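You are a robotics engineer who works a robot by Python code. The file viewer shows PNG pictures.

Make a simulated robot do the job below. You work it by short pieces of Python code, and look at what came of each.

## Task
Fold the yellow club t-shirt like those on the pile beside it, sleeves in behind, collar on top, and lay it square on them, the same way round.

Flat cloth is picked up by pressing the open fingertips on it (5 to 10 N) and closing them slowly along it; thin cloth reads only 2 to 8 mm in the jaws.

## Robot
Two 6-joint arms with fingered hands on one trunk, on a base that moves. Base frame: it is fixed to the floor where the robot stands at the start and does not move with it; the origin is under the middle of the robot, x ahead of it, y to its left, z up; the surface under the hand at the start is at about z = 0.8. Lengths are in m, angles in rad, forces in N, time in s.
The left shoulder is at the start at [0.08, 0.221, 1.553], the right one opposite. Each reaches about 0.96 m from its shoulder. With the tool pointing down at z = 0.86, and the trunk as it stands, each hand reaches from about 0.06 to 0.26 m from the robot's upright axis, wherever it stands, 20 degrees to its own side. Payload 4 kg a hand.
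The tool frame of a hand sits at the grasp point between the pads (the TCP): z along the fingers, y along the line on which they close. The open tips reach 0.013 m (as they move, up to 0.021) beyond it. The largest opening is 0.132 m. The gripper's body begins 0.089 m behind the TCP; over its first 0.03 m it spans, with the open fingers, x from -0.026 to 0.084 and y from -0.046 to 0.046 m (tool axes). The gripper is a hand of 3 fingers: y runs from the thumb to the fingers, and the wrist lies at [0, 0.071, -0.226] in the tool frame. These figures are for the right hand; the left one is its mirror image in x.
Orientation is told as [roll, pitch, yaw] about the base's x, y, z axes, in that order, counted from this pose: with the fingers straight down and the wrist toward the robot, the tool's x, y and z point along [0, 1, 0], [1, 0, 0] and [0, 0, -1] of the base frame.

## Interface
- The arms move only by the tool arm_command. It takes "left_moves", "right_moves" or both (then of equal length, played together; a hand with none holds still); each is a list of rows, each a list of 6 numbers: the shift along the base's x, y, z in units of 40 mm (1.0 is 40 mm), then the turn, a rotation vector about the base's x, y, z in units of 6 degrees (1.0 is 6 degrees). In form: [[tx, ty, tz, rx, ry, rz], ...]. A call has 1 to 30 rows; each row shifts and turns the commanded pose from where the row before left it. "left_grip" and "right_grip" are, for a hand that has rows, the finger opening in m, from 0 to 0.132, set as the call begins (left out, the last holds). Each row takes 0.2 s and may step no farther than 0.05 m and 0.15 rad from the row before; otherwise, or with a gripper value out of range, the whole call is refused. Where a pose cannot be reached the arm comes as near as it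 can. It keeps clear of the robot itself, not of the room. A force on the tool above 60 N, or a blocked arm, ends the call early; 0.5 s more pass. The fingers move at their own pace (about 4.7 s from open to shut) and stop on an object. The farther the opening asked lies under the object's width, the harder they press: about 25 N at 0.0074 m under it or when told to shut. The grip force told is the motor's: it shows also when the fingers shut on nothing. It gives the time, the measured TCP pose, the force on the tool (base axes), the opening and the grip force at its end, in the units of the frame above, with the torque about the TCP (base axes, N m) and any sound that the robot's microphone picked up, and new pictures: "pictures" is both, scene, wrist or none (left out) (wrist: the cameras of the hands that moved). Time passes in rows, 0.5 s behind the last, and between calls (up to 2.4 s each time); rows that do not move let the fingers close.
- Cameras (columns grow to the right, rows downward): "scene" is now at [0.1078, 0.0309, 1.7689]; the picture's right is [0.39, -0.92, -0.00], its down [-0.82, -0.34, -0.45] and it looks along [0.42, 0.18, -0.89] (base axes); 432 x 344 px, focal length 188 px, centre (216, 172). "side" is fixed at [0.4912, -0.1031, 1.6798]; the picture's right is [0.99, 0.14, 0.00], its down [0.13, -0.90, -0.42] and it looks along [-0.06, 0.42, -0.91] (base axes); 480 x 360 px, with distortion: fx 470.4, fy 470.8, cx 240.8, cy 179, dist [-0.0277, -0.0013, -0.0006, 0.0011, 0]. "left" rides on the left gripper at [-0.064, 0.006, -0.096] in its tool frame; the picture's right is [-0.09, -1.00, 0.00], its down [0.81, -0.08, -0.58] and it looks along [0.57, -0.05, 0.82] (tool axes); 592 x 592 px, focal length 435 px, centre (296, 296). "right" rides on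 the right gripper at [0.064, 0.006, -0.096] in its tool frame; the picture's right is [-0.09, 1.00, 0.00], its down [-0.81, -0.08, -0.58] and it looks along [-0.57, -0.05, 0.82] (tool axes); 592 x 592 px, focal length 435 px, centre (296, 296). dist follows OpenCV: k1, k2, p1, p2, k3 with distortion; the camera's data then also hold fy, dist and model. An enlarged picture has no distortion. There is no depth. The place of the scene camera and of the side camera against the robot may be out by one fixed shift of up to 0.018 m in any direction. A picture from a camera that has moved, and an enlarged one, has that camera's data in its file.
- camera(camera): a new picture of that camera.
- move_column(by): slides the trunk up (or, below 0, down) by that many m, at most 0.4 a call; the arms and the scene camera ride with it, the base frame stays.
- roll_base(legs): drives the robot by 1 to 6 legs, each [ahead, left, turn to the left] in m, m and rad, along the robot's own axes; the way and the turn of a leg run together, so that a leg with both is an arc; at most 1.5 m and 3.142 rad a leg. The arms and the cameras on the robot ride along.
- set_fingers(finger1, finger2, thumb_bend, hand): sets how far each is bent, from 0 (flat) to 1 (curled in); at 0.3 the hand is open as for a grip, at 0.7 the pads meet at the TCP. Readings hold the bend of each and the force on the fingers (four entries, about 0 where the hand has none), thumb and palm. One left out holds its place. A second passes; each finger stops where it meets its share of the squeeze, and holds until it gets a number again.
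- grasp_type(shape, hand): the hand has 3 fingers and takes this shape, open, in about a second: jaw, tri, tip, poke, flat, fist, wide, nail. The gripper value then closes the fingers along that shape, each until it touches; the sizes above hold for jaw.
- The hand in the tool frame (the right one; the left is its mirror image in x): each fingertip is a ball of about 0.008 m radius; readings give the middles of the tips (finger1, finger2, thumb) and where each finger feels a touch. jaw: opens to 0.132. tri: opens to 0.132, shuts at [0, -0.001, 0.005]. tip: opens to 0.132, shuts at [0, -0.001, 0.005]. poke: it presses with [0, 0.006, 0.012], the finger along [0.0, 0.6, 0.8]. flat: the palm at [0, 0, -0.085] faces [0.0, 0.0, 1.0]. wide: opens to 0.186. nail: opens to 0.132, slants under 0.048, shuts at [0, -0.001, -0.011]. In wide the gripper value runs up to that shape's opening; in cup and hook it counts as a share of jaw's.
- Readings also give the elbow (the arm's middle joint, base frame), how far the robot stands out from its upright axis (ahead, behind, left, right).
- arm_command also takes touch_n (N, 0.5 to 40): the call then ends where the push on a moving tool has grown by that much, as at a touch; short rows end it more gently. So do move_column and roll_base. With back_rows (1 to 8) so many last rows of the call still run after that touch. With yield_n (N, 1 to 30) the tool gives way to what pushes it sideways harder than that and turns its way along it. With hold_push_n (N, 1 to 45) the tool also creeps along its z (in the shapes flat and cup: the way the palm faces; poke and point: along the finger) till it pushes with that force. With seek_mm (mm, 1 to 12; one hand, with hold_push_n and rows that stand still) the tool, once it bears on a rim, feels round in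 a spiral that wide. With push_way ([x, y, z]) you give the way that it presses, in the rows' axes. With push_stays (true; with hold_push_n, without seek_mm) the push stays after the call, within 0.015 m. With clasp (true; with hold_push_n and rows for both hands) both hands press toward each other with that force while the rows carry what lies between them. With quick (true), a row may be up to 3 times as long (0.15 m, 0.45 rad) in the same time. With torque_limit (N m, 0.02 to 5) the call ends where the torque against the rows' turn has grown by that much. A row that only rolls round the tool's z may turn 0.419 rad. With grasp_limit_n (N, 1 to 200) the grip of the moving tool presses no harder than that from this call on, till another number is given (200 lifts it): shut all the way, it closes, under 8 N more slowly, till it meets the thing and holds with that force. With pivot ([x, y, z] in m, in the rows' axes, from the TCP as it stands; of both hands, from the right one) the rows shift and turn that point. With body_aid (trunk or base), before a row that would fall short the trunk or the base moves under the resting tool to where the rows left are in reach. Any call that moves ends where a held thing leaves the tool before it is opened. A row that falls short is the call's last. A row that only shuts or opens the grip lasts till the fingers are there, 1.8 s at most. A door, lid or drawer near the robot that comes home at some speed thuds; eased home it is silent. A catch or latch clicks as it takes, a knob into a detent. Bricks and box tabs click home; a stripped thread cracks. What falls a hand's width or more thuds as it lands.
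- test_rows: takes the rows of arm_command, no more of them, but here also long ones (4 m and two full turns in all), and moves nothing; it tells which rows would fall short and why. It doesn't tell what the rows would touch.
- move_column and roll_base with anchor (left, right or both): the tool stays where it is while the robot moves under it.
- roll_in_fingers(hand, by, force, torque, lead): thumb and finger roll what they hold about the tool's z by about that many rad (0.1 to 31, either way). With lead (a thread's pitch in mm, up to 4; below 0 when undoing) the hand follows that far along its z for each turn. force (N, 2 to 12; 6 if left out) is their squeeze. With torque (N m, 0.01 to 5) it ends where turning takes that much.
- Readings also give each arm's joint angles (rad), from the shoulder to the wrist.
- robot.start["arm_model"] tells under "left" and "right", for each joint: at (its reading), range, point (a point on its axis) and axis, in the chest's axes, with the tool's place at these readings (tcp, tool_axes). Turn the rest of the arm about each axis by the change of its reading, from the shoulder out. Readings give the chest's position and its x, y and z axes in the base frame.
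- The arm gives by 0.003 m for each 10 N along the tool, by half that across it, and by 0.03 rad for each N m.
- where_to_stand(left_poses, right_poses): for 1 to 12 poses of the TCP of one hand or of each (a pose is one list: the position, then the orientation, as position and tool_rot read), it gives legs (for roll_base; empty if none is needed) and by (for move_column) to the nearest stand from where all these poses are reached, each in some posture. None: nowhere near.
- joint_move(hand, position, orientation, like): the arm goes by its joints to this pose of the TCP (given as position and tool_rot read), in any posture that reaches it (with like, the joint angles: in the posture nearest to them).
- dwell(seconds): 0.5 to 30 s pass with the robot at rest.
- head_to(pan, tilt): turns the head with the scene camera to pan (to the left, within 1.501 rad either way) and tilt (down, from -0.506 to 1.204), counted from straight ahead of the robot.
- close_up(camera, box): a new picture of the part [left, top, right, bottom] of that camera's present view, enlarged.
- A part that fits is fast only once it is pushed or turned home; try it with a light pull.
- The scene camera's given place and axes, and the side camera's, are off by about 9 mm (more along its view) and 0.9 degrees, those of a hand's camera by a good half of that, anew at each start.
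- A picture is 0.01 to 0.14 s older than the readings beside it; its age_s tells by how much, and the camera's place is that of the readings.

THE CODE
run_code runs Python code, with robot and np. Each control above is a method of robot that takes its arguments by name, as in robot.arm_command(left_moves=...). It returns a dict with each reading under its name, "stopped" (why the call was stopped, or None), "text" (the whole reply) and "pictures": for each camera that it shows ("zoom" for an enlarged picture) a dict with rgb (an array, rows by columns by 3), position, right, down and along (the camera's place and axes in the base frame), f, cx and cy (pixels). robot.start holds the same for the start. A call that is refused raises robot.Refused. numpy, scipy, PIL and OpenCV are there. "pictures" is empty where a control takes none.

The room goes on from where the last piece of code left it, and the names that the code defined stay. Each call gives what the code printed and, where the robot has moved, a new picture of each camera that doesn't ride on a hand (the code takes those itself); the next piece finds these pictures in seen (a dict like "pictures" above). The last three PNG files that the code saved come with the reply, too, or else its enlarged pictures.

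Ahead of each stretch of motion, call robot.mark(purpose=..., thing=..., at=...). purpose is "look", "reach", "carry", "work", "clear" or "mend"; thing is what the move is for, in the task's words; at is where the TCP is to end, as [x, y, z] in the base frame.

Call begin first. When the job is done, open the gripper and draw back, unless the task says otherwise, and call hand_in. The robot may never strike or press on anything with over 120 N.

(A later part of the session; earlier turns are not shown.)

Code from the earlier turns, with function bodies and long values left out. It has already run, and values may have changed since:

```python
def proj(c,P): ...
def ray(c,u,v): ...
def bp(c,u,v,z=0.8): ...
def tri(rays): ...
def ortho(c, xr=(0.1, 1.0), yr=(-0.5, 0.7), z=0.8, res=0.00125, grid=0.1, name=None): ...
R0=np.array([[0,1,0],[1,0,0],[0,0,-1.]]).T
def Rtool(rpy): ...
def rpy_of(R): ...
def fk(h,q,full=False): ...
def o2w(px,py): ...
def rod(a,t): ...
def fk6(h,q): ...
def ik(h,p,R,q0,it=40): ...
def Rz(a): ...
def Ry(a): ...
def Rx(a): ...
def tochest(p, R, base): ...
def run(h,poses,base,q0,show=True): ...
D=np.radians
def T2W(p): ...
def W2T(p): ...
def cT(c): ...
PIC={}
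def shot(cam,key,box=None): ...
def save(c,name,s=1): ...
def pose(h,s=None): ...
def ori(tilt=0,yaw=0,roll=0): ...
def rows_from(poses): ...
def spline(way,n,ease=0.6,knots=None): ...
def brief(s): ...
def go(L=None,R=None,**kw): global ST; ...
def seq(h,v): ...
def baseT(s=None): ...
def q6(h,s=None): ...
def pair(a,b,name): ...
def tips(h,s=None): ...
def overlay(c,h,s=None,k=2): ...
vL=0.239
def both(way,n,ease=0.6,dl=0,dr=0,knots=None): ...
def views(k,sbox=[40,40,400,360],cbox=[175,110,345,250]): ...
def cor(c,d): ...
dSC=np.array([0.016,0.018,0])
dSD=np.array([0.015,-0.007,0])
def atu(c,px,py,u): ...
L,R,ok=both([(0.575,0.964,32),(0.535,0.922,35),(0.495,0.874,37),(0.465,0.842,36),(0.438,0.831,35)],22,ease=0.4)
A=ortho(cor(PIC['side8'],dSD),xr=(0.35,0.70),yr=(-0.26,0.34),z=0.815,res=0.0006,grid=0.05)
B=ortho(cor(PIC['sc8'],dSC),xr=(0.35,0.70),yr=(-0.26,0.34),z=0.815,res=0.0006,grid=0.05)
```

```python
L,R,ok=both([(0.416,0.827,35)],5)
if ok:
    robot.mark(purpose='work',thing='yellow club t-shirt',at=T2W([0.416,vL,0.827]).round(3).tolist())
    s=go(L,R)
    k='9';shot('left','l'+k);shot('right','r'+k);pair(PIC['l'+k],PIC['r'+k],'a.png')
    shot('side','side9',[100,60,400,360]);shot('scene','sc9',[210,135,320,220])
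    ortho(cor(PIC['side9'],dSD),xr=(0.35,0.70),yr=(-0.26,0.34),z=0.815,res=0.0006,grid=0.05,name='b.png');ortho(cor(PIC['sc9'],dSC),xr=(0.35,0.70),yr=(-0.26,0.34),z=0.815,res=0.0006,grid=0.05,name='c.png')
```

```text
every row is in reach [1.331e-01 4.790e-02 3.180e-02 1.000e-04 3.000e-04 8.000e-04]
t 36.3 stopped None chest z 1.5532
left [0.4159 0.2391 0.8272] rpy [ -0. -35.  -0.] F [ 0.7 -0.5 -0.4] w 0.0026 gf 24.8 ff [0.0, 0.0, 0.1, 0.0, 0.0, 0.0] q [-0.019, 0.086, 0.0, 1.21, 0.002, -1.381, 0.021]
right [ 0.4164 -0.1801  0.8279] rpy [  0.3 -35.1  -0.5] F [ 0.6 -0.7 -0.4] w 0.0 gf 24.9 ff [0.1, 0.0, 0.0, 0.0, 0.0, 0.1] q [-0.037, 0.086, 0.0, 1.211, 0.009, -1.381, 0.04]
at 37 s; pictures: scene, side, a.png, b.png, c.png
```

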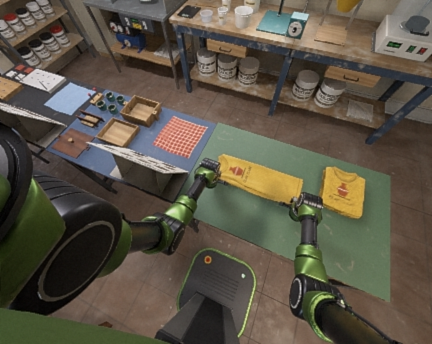

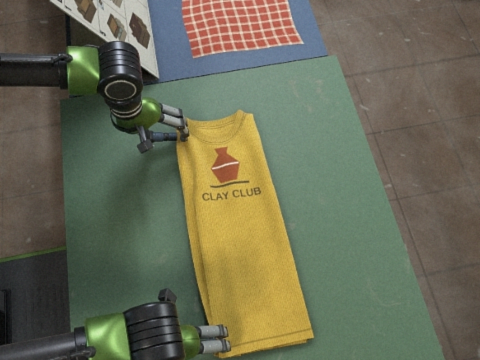

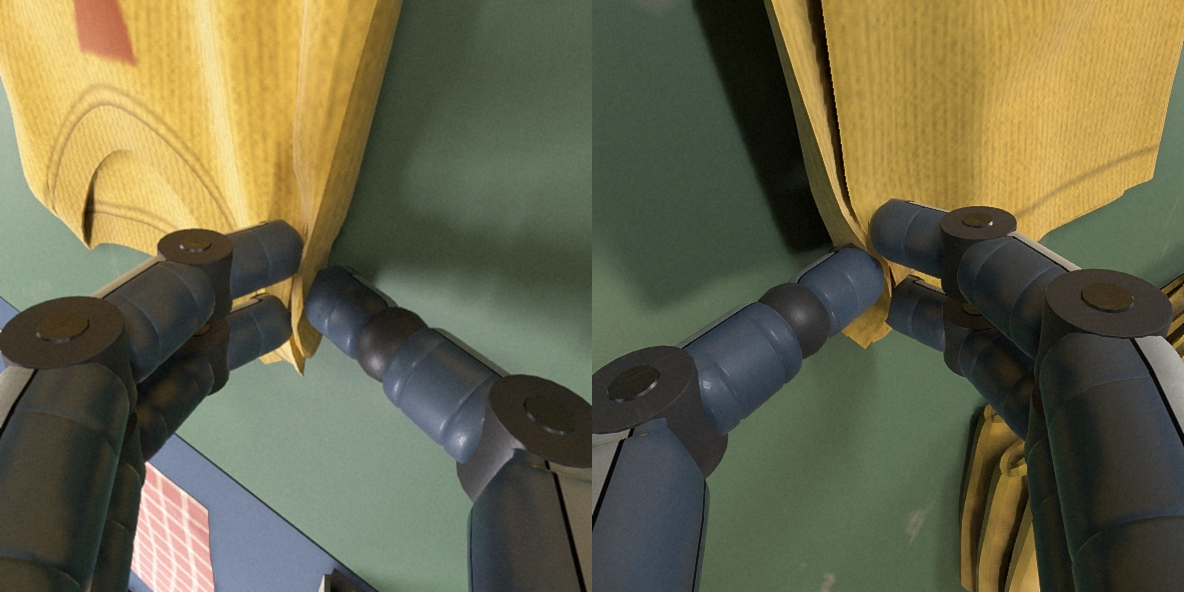

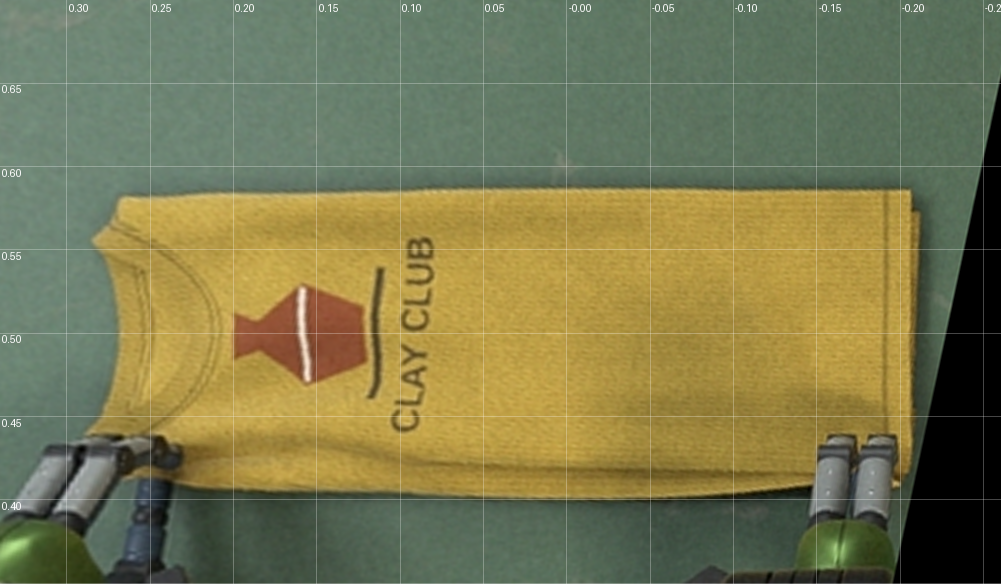

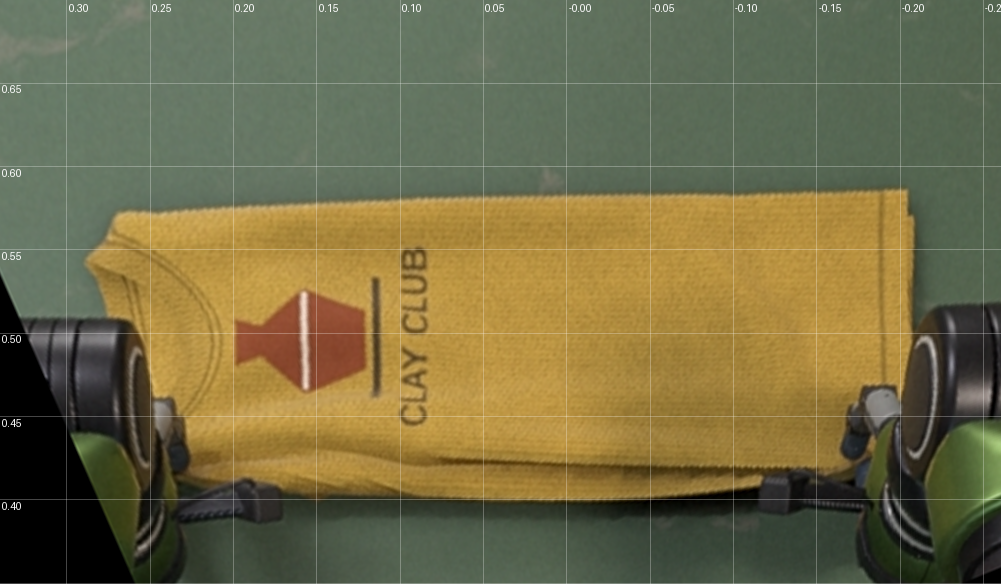

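```python
shot('scene','fl',[130,160,420,344]);save(PIC['fl'],'a.png',2.2)
ortho(cor(PIC['fl'],dSC),xr=(-0.5,0.6),yr=(-1.0,0.7),z=0.02,res=0.0016,grid=0.1,name='b.png')
print(baseT())
```

```text
(np.float64(-0.12748715385976223), np.float64(0.021996036023277363), np.float64(-0.002301838154848912), 1.5532)
at 37 s; pictures: a.png, b.png
```

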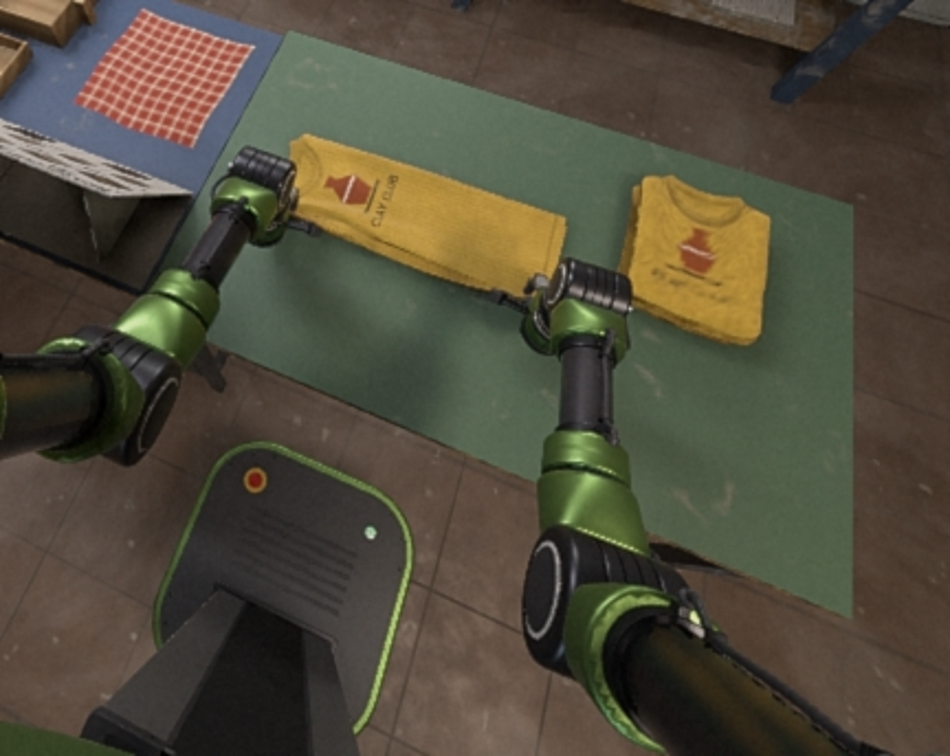

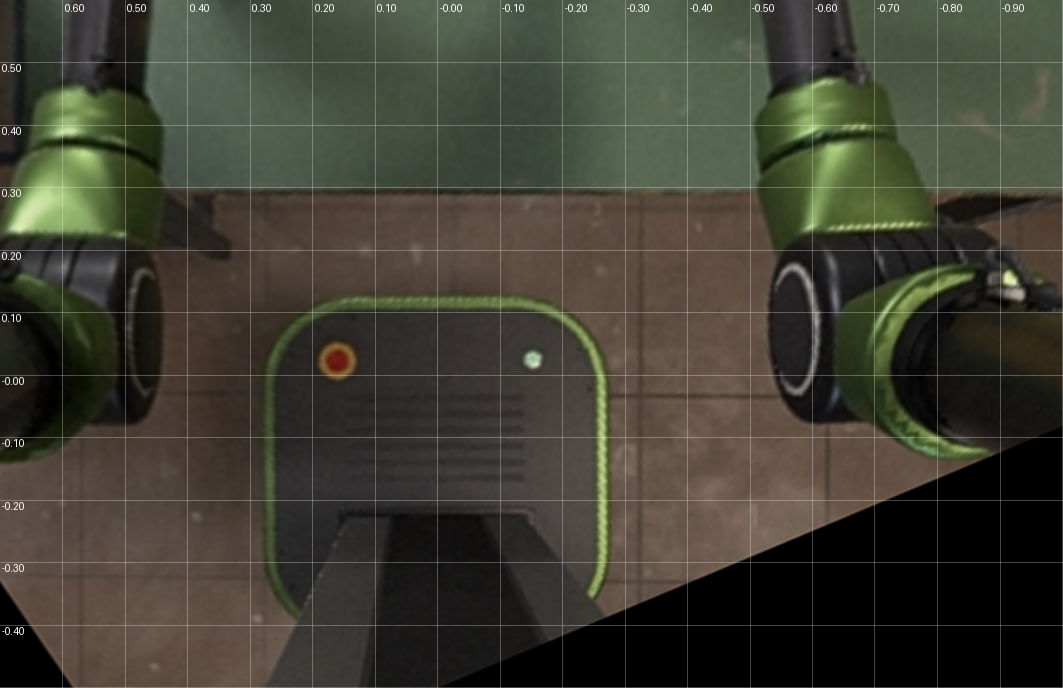

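```python
import itertools,time
def hp(h,c,phi,zz,tilt,yaw0,half=0.0675,roll=0):
    # phi: turn of the shirt (0 on the table, -90 on the pile); tilt about the ridge, fingers toward the collar side
    Q=Rz(D(phi));off=Q@np.array([half if h=='right' else -half,0,0])
    rl=roll if h=='right' else -roll
    return np.array([c[0],c[1],zz])+off, Q@Rx(D(tilt))@Ry(D(rl))@Rz(D(yaw0))@R0
KEY=[((0.4925,0.029),0,0.817,0),((0.4925,0.029),0,0.95,0),((0.50,0.02),0,1.08,0),((0.56,-0.1),-25,1.12,15),((0.64,-0.25),-55,1.12,30),((0.74,-0.398),-90,1.09,40),((0.6,-0.398),-90,0.98,40),((0.48,-0.398),-90,0.885,35)]
def score(h,yaw0,base,show=False,key=KEY):
    q0=np.array([0,0.3,1.2,0,-1.6,-np.sign(yaw0)*1.5 if True else 0])
    best=None
    for q7 in(1.5,-1.5):
        q0[5]=q7;q,e,mg=ik(h,*tochest(*hp(h,*key[0],yaw0),base),q0)
        if e<1e-3:best=q;break
    if best is None:return -1
    o=run(h,[hp(h,*k,yaw0) for k in key],base,best,show=show)
    return min((min(m,q[2]-0.35) if e<1e-3 else -e) for q,e,m in o)
t0=time.time();out=[]
for bu,bv,hd,H in itertools.product((-0.08,0.0),(-0.3,-0.2,-0.1),(-20,0,20),(1.45,1.553)):
    b=(bu,bv,D(hd),H)
    out.append((bu,bv,hd,H,*[round(score(h,y,b),2) for h in('left','right') for y in(90,-90)]))
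print(time.time()-t0,'L+90 L-90 R+90 R-90')
for o in out:print(*o)
```

```text
4.385536193847656 L+90 L-90 R+90 R-90
-0.08 -0.3 -20 1.45 -0.24 -0.02 -1 -1
-0.08 -0.3 -20 1.553 -0.14 0.19 -1 -1
-0.08 -0.3 0 1.45 -0.18 -0.02 -1 -1
-0.08 -0.3 0 1.553 -1.06 0.14 -1 -1
-0.08 -0.3 20 1.45 -1.03 -0.0 -1 -1
-0.08 -0.3 20 1.553 -1 -0.05 -1 -1
-0.08 -0.2 -20 1.45 -0.2 -0.08 -1 -1
-0.08 -0.2 -20 1.553 -0.09 0.02 -1 -1
-0.08 -0.2 0 1.45 -0.14 -0.07 -1 -1
-0.08 -0.2 0 1.553 -1.09 -0.75 -1 -1
-0.08 -0.2 20 1.45 -0.11 -0.92 -1 -0.03
-0.08 -0.2 20 1.553 -0.13 -1.18 -1 -1
-0.08 -0.1 -20 1.45 -1.0 -0.13 -1 -1
-0.08 -0.1 -20 1.553 -0.05 -0.05 -1 -1
-0.08 -0.1 0 1.45 -0.09 -0.16 -1 -1
-0.08 -0.1 0 1.553 -0.11 -0.07 -1 -1
-0.08 -0.1 20 1.45 -0.16 -0.09 -1 0.26
-0.08 -0.1 20 1.553 -0.18 -1 -1 -1
0.0 -0.3 -20 1.45 -0.29 -0.02 -1 -1
0.0 -0.3 -20 1.553 -0.17 0.21 -1 -1
0.0 -0.3 0 1.45 -0.23 -0.04 -1 -1
0.0 -0.3 0 1.553 -0.12 0.12 -1 -1
0.0 -0.3 20 1.45 -0.17 -0.03 -1 -1
0.0 -0.3 20 1.553 -0.08 0.12 -1 -1
0.0 -0.2 -20 1.45 -0.23 -0.09 -1 -1
0.0 -0.2 -20 1.553 -0.11 0.0 -1 -1
0.0 -0.2 0 1.45 -0.18 -0.1 -1 -1
0.0 -0.2 0 1.553 -0.08 -0.02 -1 -1
0.0 -0.2 20 1.45 -0.13 -0.08 -1 0.15
0.0 -0.2 20 1.553 -1.09 -0.01 -1 -1
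0.0 -0.1 -20 1.45 -0.17 -0.17 -1 -1
0.0 -0.1 -20 1.553 -0.06 -0.08 -1 -1
0.0 -0.1 0 1.45 -1.0 -0.16 -1 0.31
0.0 -0.1 0 1.553 -0.05 -0.75 -1 -1
0.0 -0.1 20 1.45 -0.09 -0.13 -0.24 0.2
0.0 -0.1 20 1.553 -0.12 -0.08 -1 0.4
at 37 s; pictures: none, as the robot has not moved
```

```python
K1=[((0.4925,0.029),0,0.817,0),((0.4925,0.029),0,0.95,0),((0.50,0.02),0,1.08,0),((0.56,0.0),-25,1.12,15),((0.64,0.0),-50,1.12,25)]
K2=[((0.74,-0.398),-90,1.12,25),((0.74,-0.398),-90,1.08,35),((0.6,-0.398),-90,0.98,40),((0.48,-0.398),-90,0.885,35),((0.43,-0.398),-90,0.96,35)]
def score2(h,base,key,q0,show=False,roll=0):
    o=run(h,[hp(h,*k,-90,roll=roll) for k in key],base,q0,show=show)
    return round(min((min(m,q[2]-0.35) if e<1e-3 else -e) for q,e,m in o),2)
for bu,bv,hd in itertools.product((-0.03,0.02),(-0.12,-0.05,0.02),(0,10,20)):
    b=(bu,bv,D(hd),1.553);print('S1',bu,bv,hd,score2('left',b,K1,[0,.3,1.2,0,-1.6,1.5]),score2('right',b,K1,[0,.3,1.2,0,-1.6,1.5]),'|',score2('left',b,K1,[0,.3,1.2,0,-1.6,-1.5]),score2('right',b,K1,[0,.3,1.2,0,-1.6,-1.5]))
for bu,bv,hd in itertools.product((-0.05,0.02),(-0.32,-0.24,-0.16),(-10,-20,-30)):
    b=(bu,bv,D(hd),1.553);print('S2',bu,bv,hd,score2('left',b,K2,[0,.3,1.2,0,-.6,2.6]),score2('right',b,K2,[0,.3,1.2,0,-.6,2.6]),'|',score2('left',b,K2,[0,.3,1.2,0,-.6,-2.6]),score2('right',b,K2,[0,.3,1.2,0,-.6,-2.6]))
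```

```text
S1 -0.03 -0.12 0 -0.06 -0.07 | -0.06 -0.44
S1 -0.03 -0.12 10 -0.76 -0.04 | -0.05 -0.6
S1 -0.03 -0.12 20 -0.69 -0.04 | -0.03 -0.51
S1 -0.03 -0.05 0 -0.09 -0.04 | -0.09 -0.49
S1 -0.03 -0.05 10 -0.77 -0.45 | -0.07 -0.56
S1 -0.03 -0.05 20 -0.71 0.36 | -0.05 -0.62
S1 -0.03 0.02 0 -0.11 -0.02 | -0.11 -0.54
S1 -0.03 0.02 10 -0.73 0.23 | -0.09 -0.69
S1 -0.03 0.02 20 -0.79 0.26 | -1.03 -0.55
S1 0.02 -0.12 0 -0.08 -0.04 | -0.08 -0.04
S1 0.02 -0.12 10 -0.71 -0.01 | -0.07 -0.57
S1 0.02 -0.12 20 -0.79 0.25 | -0.05 -0.56
S1 0.02 -0.05 0 -0.12 -0.0 | -0.12 -0.0
S1 0.02 -0.05 10 -0.75 0.38 | -0.1 -0.51
S1 0.02 -0.05 20 -0.8 0.35 | -0.08 -0.58
S1 0.02 0.02 0 -0.15 0.29 | -0.15 0.29
S1 0.02 0.02 10 -0.8 0.29 | -0.12 -0.6
S1 0.02 0.02 20 -0.78 0.25 | -0.1 -0.61
S2 -0.05 -0.32 -10 -0.56 -0.5 | 0.41 0.11
S2 -0.05 -0.32 -20 -0.55 -0.51 | 0.35 0.16
S2 -0.05 -0.32 -30 -0.55 -0.53 | 0.28 -0.01
S2 -0.05 -0.24 -10 -0.69 -0.09 | 0.61 -0.07
S2 -0.05 -0.24 -20 -0.59 -0.1 | 0.53 -0.1
S2 -0.05 -0.24 -30 -0.57 -0.08 | 0.46 -1.37
S2 -0.05 -0.16 -10 -0.7 0.07 | 0.41 -0.49
S2 -0.05 -0.16 -20 -0.68 0.09 | 0.7 -0.49
S2 -0.05 -0.16 -30 -0.67 -0.0 | 0.64 -0.51
S2 0.02 -0.32 -10 -0.56 -0.52 | 0.41 0.09
S2 0.02 -0.32 -20 -0.56 -0.51 | 0.36 0.11
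S2 0.02 -0.32 -30 -0.57 -0.5 | 0.31 0.12
S2 0.02 -0.24 -10 -0.61 -0.09 | 0.58 -0.08
S2 0.02 -0.24 -20 -0.59 -0.14 | 0.53 -0.1
S2 0.02 -0.24 -30 -0.58 -0.09 | 0.49 -0.08
S2 0.02 -0.16 -10 -0.73 0.05 | 0.68 -0.51
S2 0.02 -0.16 -20 -0.67 0.05 | 0.65 -0.5
S2 0.02 -0.16 -30 -0.65 0.07 | 0.58 -0.49
at 37 s; pictures: none, as the robot has not moved
```

```python
for b in[(-0.03,0.02,D(10),1.553),(0.02,-0.12,D(20),1.553)]:
    print(b);score2('left',b,K1,[0,.3,1.2,0,-1.6,-1.5],show=True);score2('right',b,K1,[0,.3,1.2,0,-1.6,1.5],show=True)
b=(-0.02,-0.32,D(-15),1.553);print(b);score2('left',b,K2,[0,.3,1.2,0,-.6,-2.6],show=True);score2('right',b,K2,[0,.3,1.2,0,-.6,-2.6],show=True)
```

```text
(-0.03, 0.02, np.float64(0.17453292519943295), 1.553)
left [0.425 0.029 0.817] [-0.79  0.6   0.37 -0.55 -1.45 -0.75] err 0.000 margin 0.33 elbow z 1.27
left [0.425 0.029 0.95 ] [-0.79  0.35  1.22 -0.6  -1.95 -1.07] err 0.000 margin 0.06 elbow z 1.21
left [0.432 0.02  1.08 ] [-0.81  0.41  1.52 -0.72 -2.01 -1.32] err 0.089 margin 0.00 elbow z 1.22
left [0.499 0.029 1.12 ] [-0.84  0.5   1.41 -1.03 -1.94 -1.73] err 0.000 margin 0.06 elbow z 1.24
left [0.597 0.052 1.12 ] [-0.75  0.49  1.34 -1.07 -1.43 -1.94] err 0.000 margin 0.58 elbow z 1.24
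right [0.56  0.029 0.817] [-0.12  0.49  0.58  0.81 -1.01  1.43] err 0.000 margin 0.54 elbow z 1.24
right [0.56  0.029 0.95 ] [-0.12  0.3   1.28  0.67 -1.4   1.81] err 0.000 margin 0.61 elbow z 1.21
right [0.568 0.02  1.08 ] [-0.1   0.35  1.6   0.67 -1.69  2.02] err 0.000 margin 0.31 elbow z 1.21
right [ 0.621 -0.029  1.12 ] [ 0.09  0.32  1.69  0.8  -1.44  2.23] err 0.000 margin 0.56 elbow z 1.21
right [ 0.683 -0.052  1.12 ] [ 0.11  0.28  1.66  0.68 -1.02  2.44] err 0.000 margin 0.56 elbow z 1.20
(0.02, -0.12, np.float64(0.3490658503988659), 1.553)
left [0.425 0.029 0.817] [-0.72  0.24  0.97 -0.64 -1.52 -1.06] err 0.000 margin 0.49 elbow z 1.20
left [0.425 0.029 0.95 ] [-0.72  0.13  1.51 -0.67 -1.87 -1.33] err 0.000 margin 0.14 elbow z 1.19
left [0.432 0.02  1.08 ] [-0.74  0.21  1.8  -0.79 -2.01 -1.58] err 0.053 margin 0.00 elbow z 1.20
left [0.499 0.029 1.12 ] [-0.79  0.29  1.73 -1.01 -1.83 -1.94] err 0.000 margin 0.18 elbow z 1.21
left [0.597 0.052 1.12 ] [-0.7   0.3   1.63 -0.95 -1.3  -2.14] err 0.000 margin 0.71 elbow z 1.21
right [0.56  0.029 0.817] [-0.24  0.36  0.79  0.77 -0.88  1.74] err 0.000 margin 0.75 elbow z 1.22
right [0.56  0.029 0.95 ] [-0.24  0.23  1.39  0.6  -1.25  2.07] err 0.000 margin 0.76 elbow z 1.20
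right [0.568 0.02  1.08 ] [-0.21  0.27  1.71  0.57 -1.56  2.26] err 0.000 margin 0.44 elbow z 1.20
right [ 0.621 -0.029  1.12 ] [-0.03  0.18  1.88  0.62 -1.31  2.47] err 0.000 margin 0.54 elbow z 1.19
right [ 0.683 -0.052  1.12 ] [-0.01  0.13  1.86  0.39 -0.93  2.75] err 0.000 margin 0.25 elbow z 1.19
(-0.02, -0.32, np.float64(-0.2617993877991494), 1.553)
left [ 0.74 -0.33  1.12] [-0.15  0.37  1.54 -0.49 -0.87 -2.63] err 0.000 margin 0.38 elbow z 1.22
left [ 0.74 -0.33  1.08] [-0.17  0.27  1.47 -0.78 -0.61 -2.34] err 0.000 margin 0.67 elbow z 1.20
left [ 0.6  -0.33  0.98] [-0.36 -0.07  1.55 -1.4  -0.62 -1.66] err 0.000 margin 1.02 elbow z 1.18
left [ 0.48  -0.33   0.885] [-0.59 -0.21  1.44 -1.52 -0.82 -1.35] err 0.000 margin 0.94 elbow z 1.18
left [ 0.43 -0.33  0.96] [-0.75 -0.36  1.79 -1.34 -1.   -1.57] err 0.000 margin 0.78 elbow z 1.19
right [ 0.74  -0.466  1.12 ] [-0.42  0.6   1.17 -0.23 -0.65 -2.89] err 0.000 margin 0.11 elbow z 1.27
right [ 0.74  -0.466  1.08 ] [-0.42  0.5   1.12 -0.46 -0.35 -2.66] err 0.000 margin 0.34 elbow z 1.24
right [ 0.6   -0.466  0.98 ] [-0.48  0.09  1.36 -1.28 -0.23 -1.83] err 0.000 margin 1.17 elbow z 1.18
right [ 0.48  -0.466  0.885] [-0.56 -0.12  1.36 -1.76 -0.3  -1.29] err 0.000 margin 1.03 elbow z 1.18
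right [ 0.43  -0.466  0.96 ] [-0.62 -0.31  1.75 -1.16 -0.38 -1.91] err 0.000 margin 0.81 elbow z 1.18
at 37 s; pictures: none, as the robot has not moved
```

```python
KA=[((0.4925,0.029),0,0.817,0),((0.4925,0.029),0,0.93,0),((0.4925,0.029),0,1.03,0),((0.52,0.0),-12,1.09,5),((0.58,-0.1),-35,1.12,15),((0.66,-0.25),-62,1.125,25),((0.735,-0.398),-90,1.10,35),((0.6,-0.398),-90,0.98,38),((0.48,-0.398),-90,0.885,35),((0.44,-0.398),-90,0.96,35)]
out=[]
for bu,bv,hd,H in itertools.product((-0.03,0.02,0.06),(-0.32,-0.26,-0.2),(15,25,35),(1.48,1.52,1.553)):
    b=(bu,bv,D(hd),H)
    out.append((bu,bv,hd,H,score2('left',b,KA,[0,.3,1.2,0,-1.6,-1.5]),score2('right',b,KA,[0,.3,1.2,0.7,-1.0,1.5])))
out.sort(key=lambda o:-min(o[4:]))
for o in out[:14]:print(*o)
b=(out[0][0],out[0][1],D(out[0][2]),out[0][3]);score2('left',b,KA,[0,.3,1.2,0,-1.6,-1.5],show=True);score2('right',b,KA,[0,.3,1.2,0.7,-1.0,1.5],show=True)
```

```text
0.02 -0.26 35 1.52 0.14 0.17
0.02 -0.26 35 1.48 0.06 0.11
0.06 -0.2 25 1.553 0.06 0.09
0.06 -0.26 25 1.52 0.09 0.04
0.06 -0.2 15 1.553 0.04 0.03
0.02 -0.26 25 1.52 0.11 0.02
0.02 -0.2 25 1.52 0.02 0.25
0.02 -0.26 25 1.48 0.02 -0.0
0.02 -0.2 15 1.52 -0.0 0.07
0.06 -0.26 25 1.48 0.0 0.01
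0.06 -0.2 25 1.52 -0.0 0.09
-0.03 -0.26 25 1.48 0.06 -0.01
0.06 -0.2 15 1.52 -0.01 0.16
-0.03 -0.2 25 1.48 -0.02 0.16
left [0.425 0.029 0.817] [-0.63  0.29  1.   -0.71 -1.37 -1.37] err 0.000 margin 0.64 elbow z 1.17
left [0.425 0.029 0.93 ] [-0.63  0.22  1.43 -0.7  -1.65 -1.61] err 0.000 margin 0.36 elbow z 1.16
left [0.425 0.029 1.03 ] [-0.63  0.25  1.68 -0.73 -1.86 -1.8 ] err 0.000 margin 0.14 elbow z 1.17
left [0.454 0.014 1.09 ] [-0.7   0.33  1.74 -0.81 -1.84 -2.01] err 0.000 margin 0.17 elbow z 1.18
left [ 0.525 -0.061  1.12 ] [-0.88  0.42  1.63 -0.88 -1.59 -2.16] err 0.000 margin 0.41 elbow z 1.19
left [ 0.628 -0.19   1.125] [-1.03  0.58  1.3  -0.89 -1.16 -2.19] err 0.000 margin 0.82 elbow z 1.23
left [ 0.735 -0.33   1.1  ] [-1.08  0.93  0.5  -1.26 -0.48 -1.78] err 0.000 margin 0.46 elbow z 1.33
left [ 0.6  -0.33  0.98] [-1.2   0.47  0.96 -1.41 -0.59 -1.62] err 0.000 margin 0.66 elbow z 1.20
left [ 0.48  -0.33   0.885] [-1.35  0.25  1.02 -1.51 -0.7  -1.41] err 0.000 margin 0.52 elbow z 1.17
left [ 0.44 -0.33  0.96] [-1.41  0.1   1.44 -1.23 -0.82 -1.78] err 0.000 margin 0.46 elbow z 1.15
right [0.56  0.029 0.817] [-0.18  0.4   0.83  0.67 -0.82  2.  ] err 0.000 margin 0.79 elbow z 1.19
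right [0.56  0.029 0.93 ] [-0.18  0.31  1.32  0.52 -1.14  2.27] err 0.000 margin 0.74 elbow z 1.17
right [0.56  0.029 1.03 ] [-0.18  0.33  1.57  0.48 -1.39  2.41] err 0.000 margin 0.60 elbow z 1.18
right [ 0.586 -0.014  1.09 ] [-0.08  0.28  1.8   0.46 -1.44  2.57] err 0.000 margin 0.43 elbow z 1.17
right [ 0.635 -0.139  1.12 ] [ 0.2   0.11  2.08  0.45 -1.33  2.69] err 0.000 margin 0.31 elbow z 1.15
right [ 0.692 -0.31   1.125] [ 0.58 -0.02  2.17  0.47 -1.11  2.71] err 0.000 margin 0.29 elbow z 1.14
right [ 0.735 -0.466  1.1  ] [ 0.82 -0.07  2.05  0.32 -0.7   2.84] err 0.000 margin 0.17 elbow z 1.14
right [ 0.6   -0.466  0.98 ] [ 0.97 -0.47  1.99  1.13 -0.39  1.97] err 0.000 margin 0.57 elbow z 1.17
right [ 0.48  -0.466  0.885] [ 1.36 -0.64  1.81  1.62 -0.72  1.26] err 0.000 margin 0.51 elbow z 1.20
right [ 0.44  -0.466  0.96 ] [ 1.7  -0.79  2.1   1.41 -1.05  1.41] err 0.000 margin 0.17 elbow z 1.23
at 37 s; pictures: none, as the robot has not moved
```

```python
def asnow(P,base):
    # pose P (table axes) for a robot at `base` -> the same robot-relative pose at the present stand
    p,R=P;b=baseT();Q=Rz(b[2]-base[2])
    return Q@(np.array(p)-[base[0],base[1],base[3]])+[b[0],b[1],b[3]],Q@R
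B1=(0.02,-0.25,D(32),1.52)
for roll in(0,4,8):
    rows={}
    for h in('left','right'):
        p0,_=pose(h)
        top=asnow(hp(h,(0.4925,0.029),0,0.90,0,-90,roll=roll),B1)
        way=[pose(h),(p0+[-0.04,0,0.06],ori(32)),((p0+top[0])/2*[1,1,0]+[0,0,0.92],Ry(-D(18))@Rz(D(-60))@R0),top]+[asnow(hp(h,*k,-90,roll=roll),B1) for k in KA[:5]]
        rows[h]=rows_from(way)
    print(roll,robot.test_rows(left_moves=rows['left'],right_moves=rows['right'])['text'])
```

```text
0 every row is in reach
left fingertips at the last pose, as now bent (base frame): [[0.394, 0.063, 1.145], [0.41, 0.045, 1.146], [0.414, 0.065, 1.153]]
right fingertips at the last pose, as now bent (base frame): [[0.503, -0.053, 1.145], [0.486, -0.036, 1.146], [0.504, -0.036, 1.151]]
4 every row is in reach
left fingertips at the last pose, as now bent (base frame): [[0.394, 0.063, 1.145], [0.41, 0.045, 1.147], [0.414, 0.065, 1.153]]
right fingertips at the last pose, as now bent (base frame): [[0.502, -0.053, 1.144], [0.485, -0.036, 1.146], [0.503, -0.035, 1.151]]
8 every row is in reach
left fingertips at the last pose, as now bent (base frame): [[0.395, 0.062, 1.144], [0.41, 0.044, 1.148], [0.414, 0.064, 1.153]]
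right fingertips at the last pose, as now bent (base frame): [[0.502, -0.052, 1.143], [0.485, -0.036, 1.147], [0.503, -0.035, 1.151]]
at 37 s; pictures: scene, side
```

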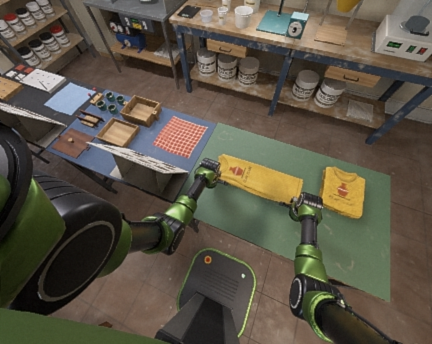

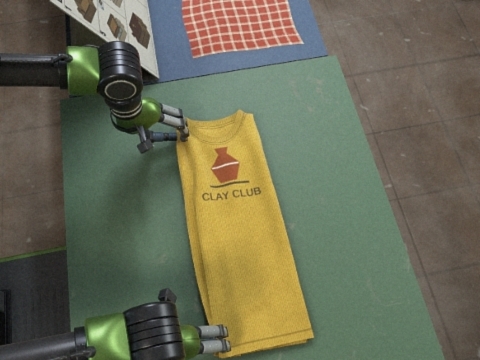

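```python
for half in(0.06,0.05,0.04,0.02):
    rows={}
    for h in('left','right'):
        p0,_=pose(h)
        top=asnow(hp(h,(0.4925,0.029),0,0.90,0,-90,half=half),B1)
        way=[pose(h),(p0+[-0.04,0,0.06],ori(32)),((p0+top[0])/2*[1,1,0]+[0,0,0.92],Ry(-D(18))@Rz(D(-60))@R0),top]+[asnow(hp(h,*k,-90,half=half),B1) for k in KA[:5]]
        rows[h]=rows_from(way)
    print(half,[x for x in robot.test_rows(left_moves=rows['left'],right_moves=rows['right'])['text'].split('\n') if 'fingertips' not in x])
```

```text
0.06 ['every row is in reach']
0.05 ['left hand would fall short: row 3, 4, 5 (row 3: the arm would meet the other arm; short by 0.008 m and 0.087 rad; another posture of the arm reaches the last pose; with body_aid the robot looks for a place from which the rows are in reach)', 'right hand would fall short: row 3, 4 (row 3: the arm would meet the other arm; short by 0.003 m and 0.035 rad; another posture of the arm reaches the last pose; with body_aid the robot looks for a place from which the rows are in reach)']
0.04 ['left hand would fall short: row 3 (row 3: the arm would meet the other arm; short by 0.011 m and 0.122 rad; another posture of the arm reaches the last pose; with body_aid the robot looks for a place from which the rows are in reach)', 'right hand would fall short: row 3 (row 3: the arm would meet the other arm; short by 0.008 m and 0.105 rad; another posture of the arm reaches the last pose; with body_aid the robot looks for a place from which the rows are in reach)']
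0.02 ['left hand would fall short: row 3 (row 3: the arm would meet the other arm; short by 0.041 m and 0.419 rad; another posture of the arm reaches the last pose; with body_aid the robot looks for a place from which the rows are in reach)', 'right hand would fall short: row 3 (row 3: the arm would meet the other arm; short by 0.03 m and 0.367 rad; another posture of the arm reaches the last pose; with body_aid the robot looks for a place from which the rows are in reach)']
at 37 s; pictures: scene, side
```

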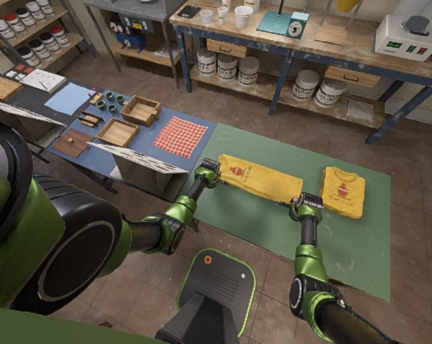

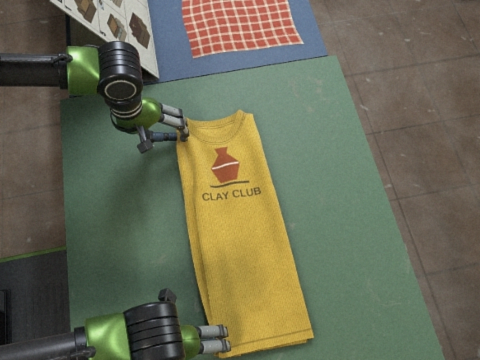

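```python
rows={}
for h in('left','right'):
    p0,Ra=pose(h)
    rows[h]=rows_from(spline([(p0,Ra),(p0+[-0.002,0,0.004],Ra)],6,ease=0)+spline([(p0+[-0.002,0,0.004],Ra),(p0+[-0.045,0,0.06],ori(32))],6)[1:])
robot.mark(purpose='clear',thing='yellow club t-shirt',at=T2W(pose('left')[0]+[-0.045,0,0.06]).round(3).tolist())
s=go(rows['left'],rows['right'],left_grip=0.036,right_grip=0.036)
k='10';shot('left','l'+k);shot('right','r'+k);pair(PIC['l'+k],PIC['r'+k],'a.png')
shot('side','side10',[100,60,400,360]);shot('scene','sc10',[210,135,320,220])
ortho(cor(PIC['side10'],dSD),xr=(0.35,0.70),yr=(-0.26,0.34),z=0.815,res=0.0006,grid=0.05,name='b.png');save(PIC['sc10'],'c.png',2.4)
```

```text
t 40.4 stopped None chest z 1.5532
left [0.3712 0.239  0.887 ] rpy [ -0.  -32.1  -0. ] F [ 0.2 -0.1 -0.4] w 0.0352 gf 0.0 ff [0.0, 0.1, 0.1, 0.0, 0.1, 0.0] q [-0.021, -0.056, 0.0, 1.56, 0.003, -1.641, 0.023]
right [ 0.3712 -0.18    0.8874] rpy [ -0.4 -31.9   0.4] F [-0.9 -1.4 -1.4] w 0.0348 gf 0.1 ff [0.0, 0.0, 0.1, 0.0, 0.1, 0.0] q [-0.045, -0.052, 0.0, 1.559, 0.0, -1.646, 0.044]
at 40 s; pictures: scene, side, a.png, b.png, c.png
```

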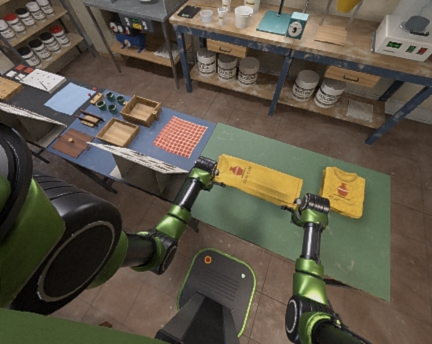

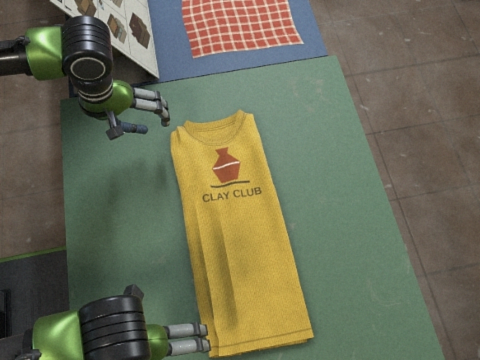

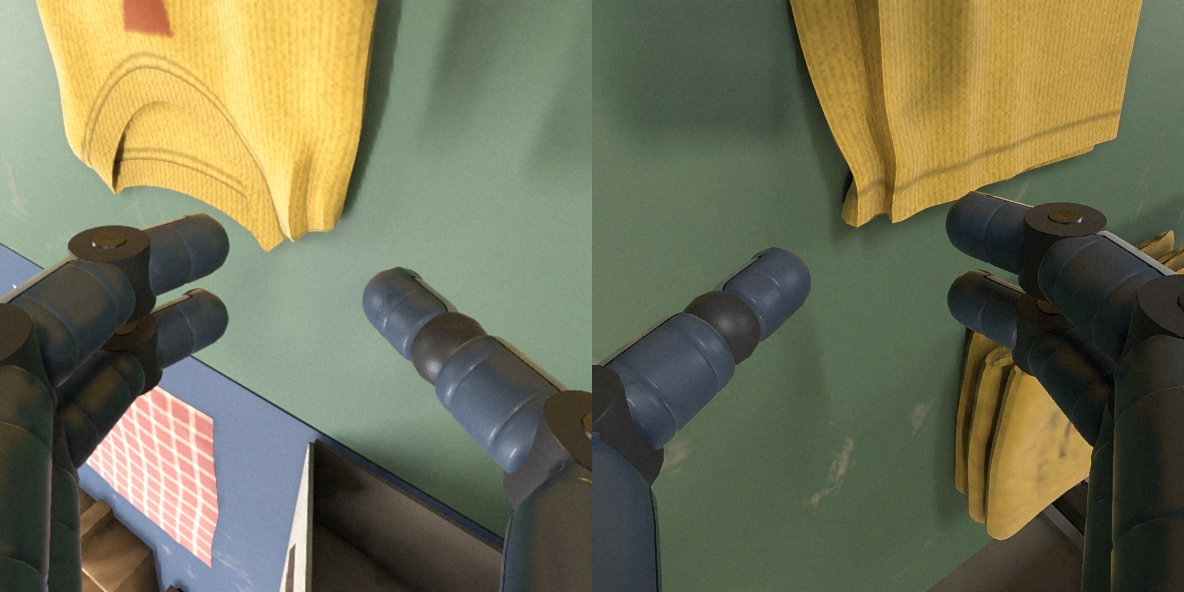

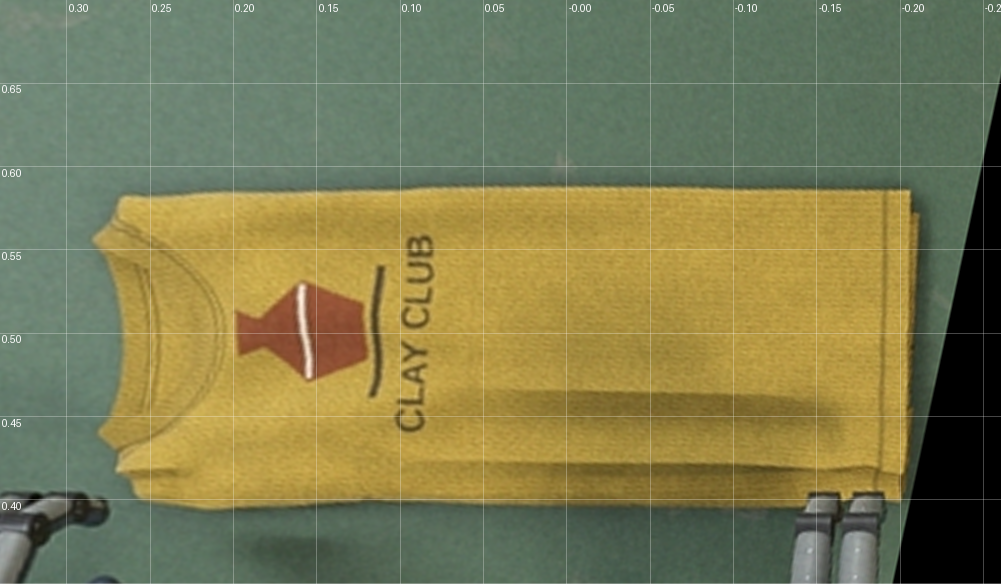

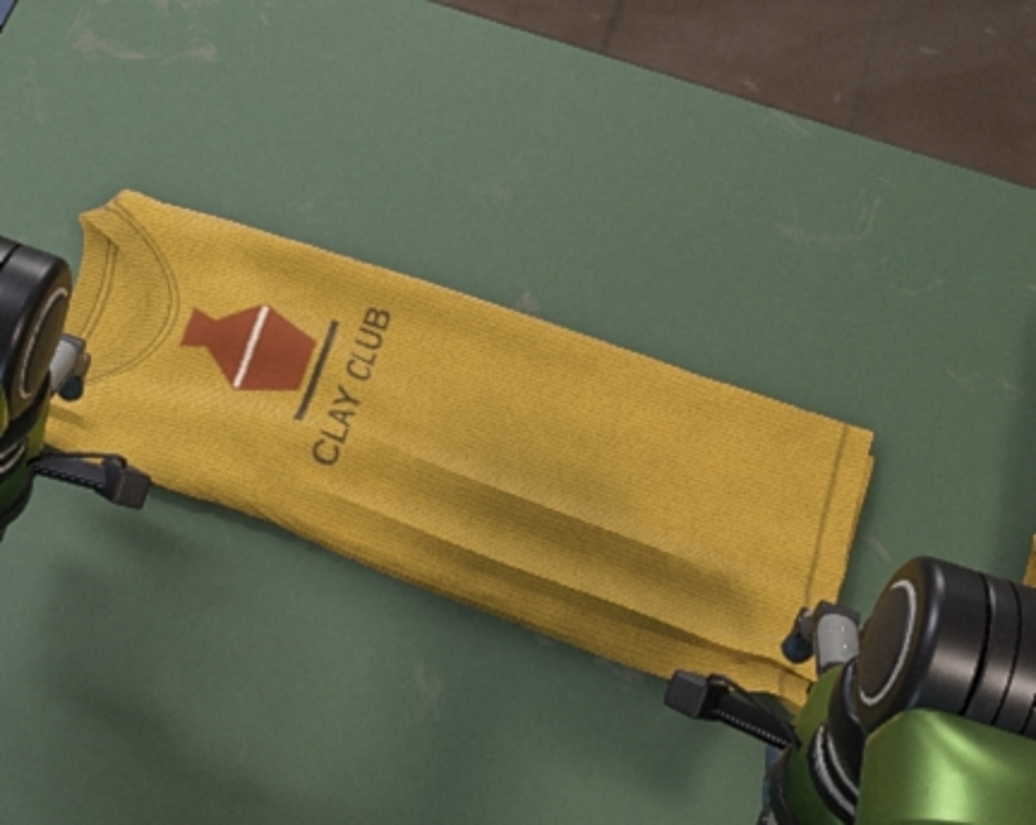

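```python
shot('side','t',[195,320,320,360]);save(PIC['t'],'a.png',2.6)
shot('scene','t2',[270,170,310,215]);save(PIC['t2'],'b.png',2.4)
shot('right','t3',[180,60,400,260]);save(PIC['t3'],'c.png',1.4)
```

```text
at 40 s; pictures: a.png, b.png, c.png
```

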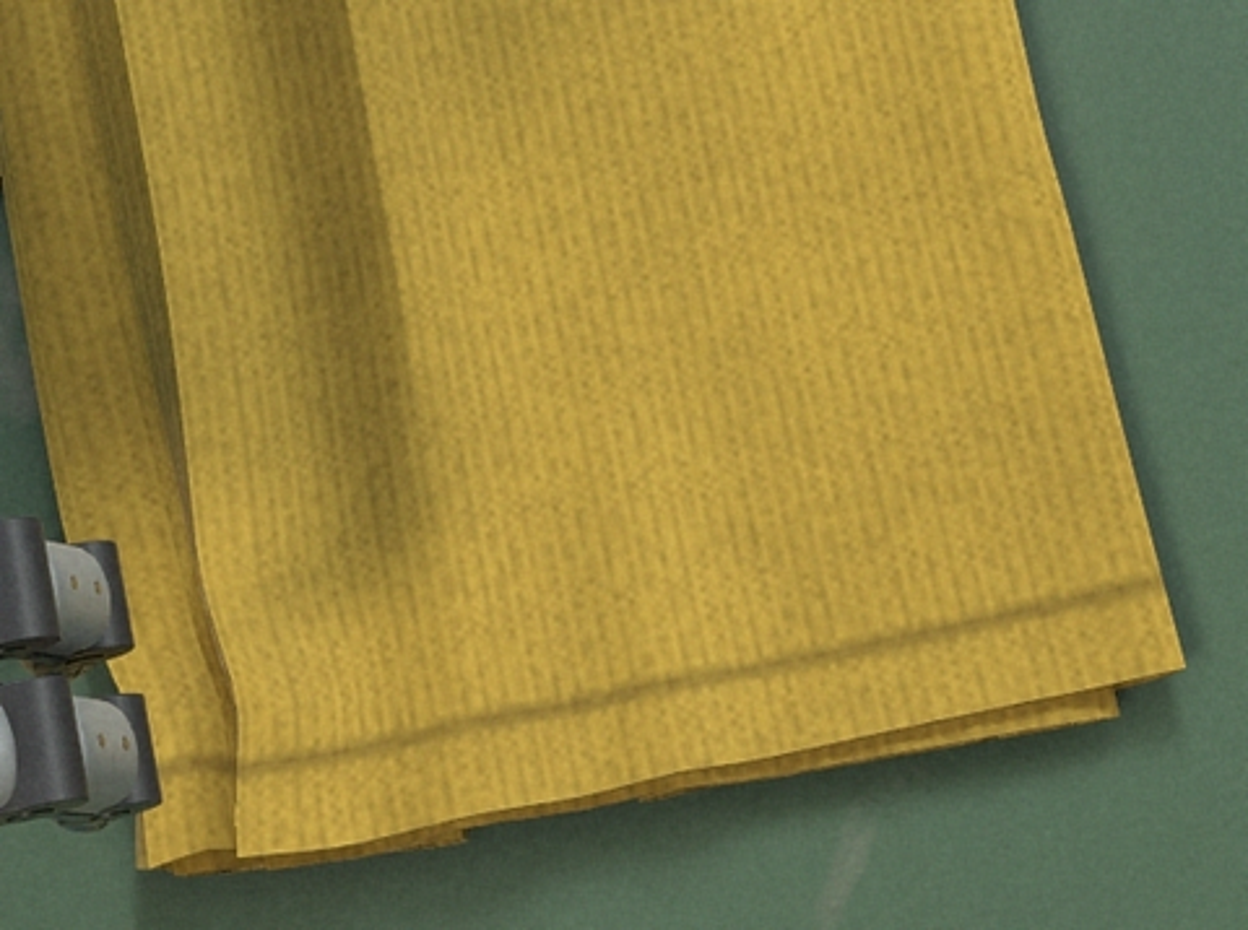

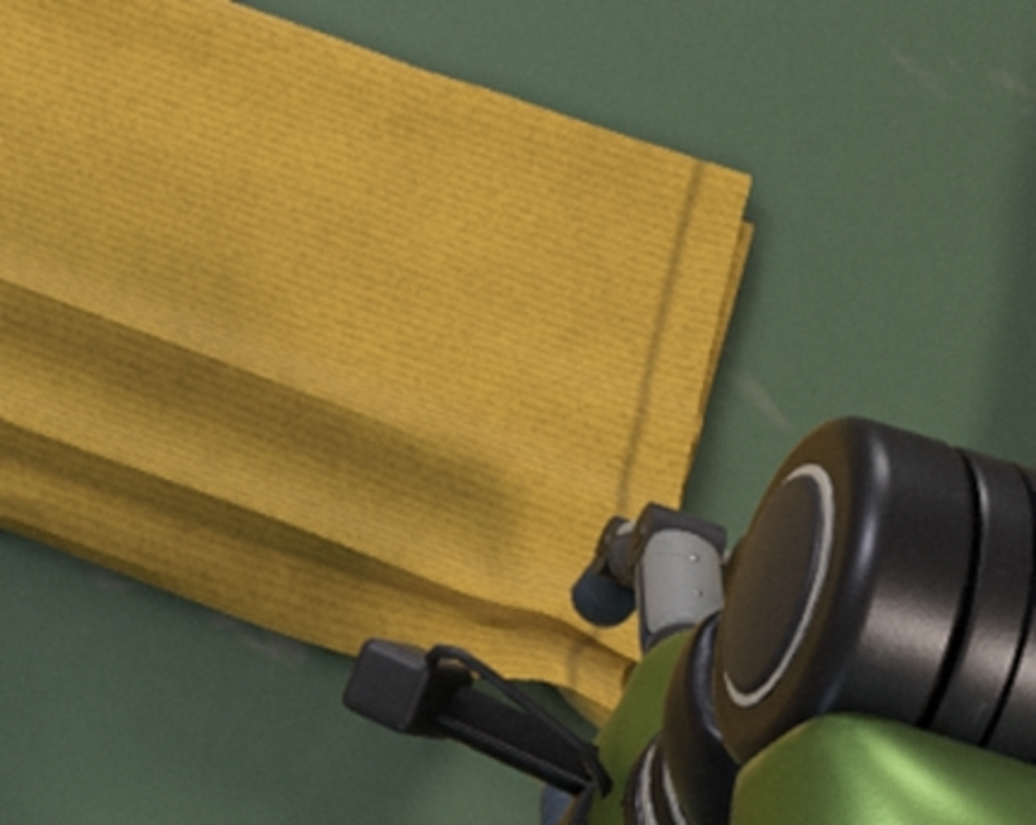

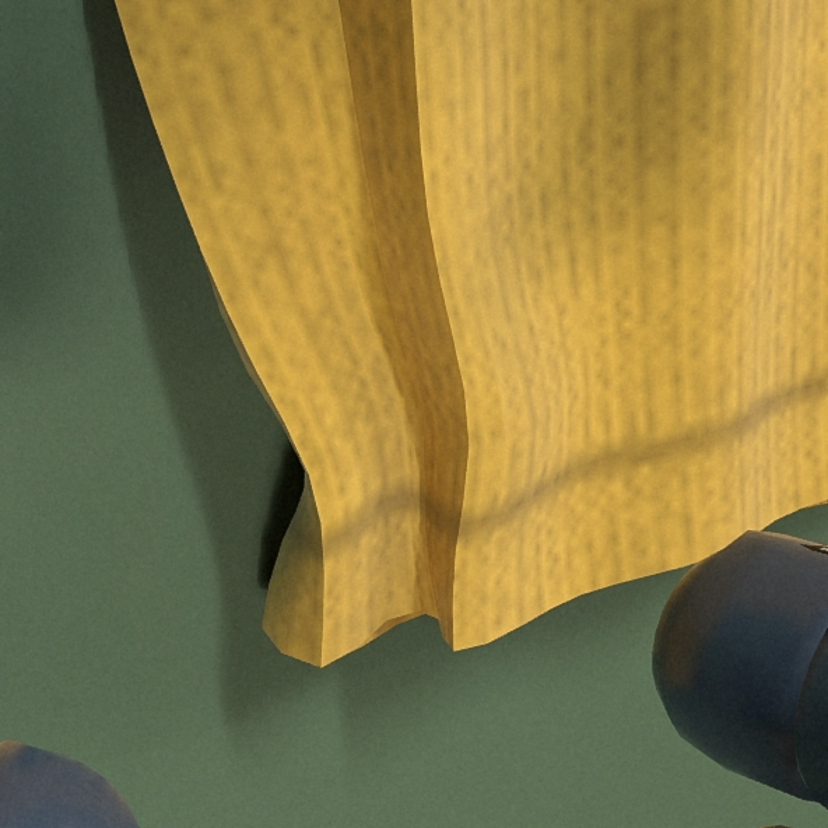

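```python
cM=(0.492,0.031)
KB=[(cM,0,0.817,0),(cM,0,0.93,0),(cM,0,1.03,0),((0.52,0.0),-12,1.09,5),((0.58,-0.05),-35,1.12,15)]
out=[]
for bu,bv,hd in itertools.product((0.0,0.03,0.06),(-0.28,-0.24,-0.2,-0.16),(20,27,34,40)):
    b=(bu,bv,D(hd),1.553)
    out.append((bu,bv,hd,score2('left',b,KB,[0,.3,1.2,0,-1.6,-1.5]),score2('right',b,KB,[0,.3,1.2,0.7,-1.0,1.5])))
out.sort(key=lambda o:-min(o[3:]))
for o in out[:10]:print(*o)
```

```text
0.03 -0.28 40 0.26 0.24
0.03 -0.24 40 0.2 0.31
0.06 -0.28 40 0.24 0.19
0.06 -0.24 40 0.18 0.27
0.03 -0.24 34 0.17 0.29
0.06 -0.28 34 0.21 0.17
0.0 -0.2 34 0.15 0.39
0.03 -0.2 40 0.15 0.39
0.06 -0.24 34 0.15 0.25
0.0 -0.24 34 0.2 0.13
at 40 s; pictures: none, as the robot has not moved
```

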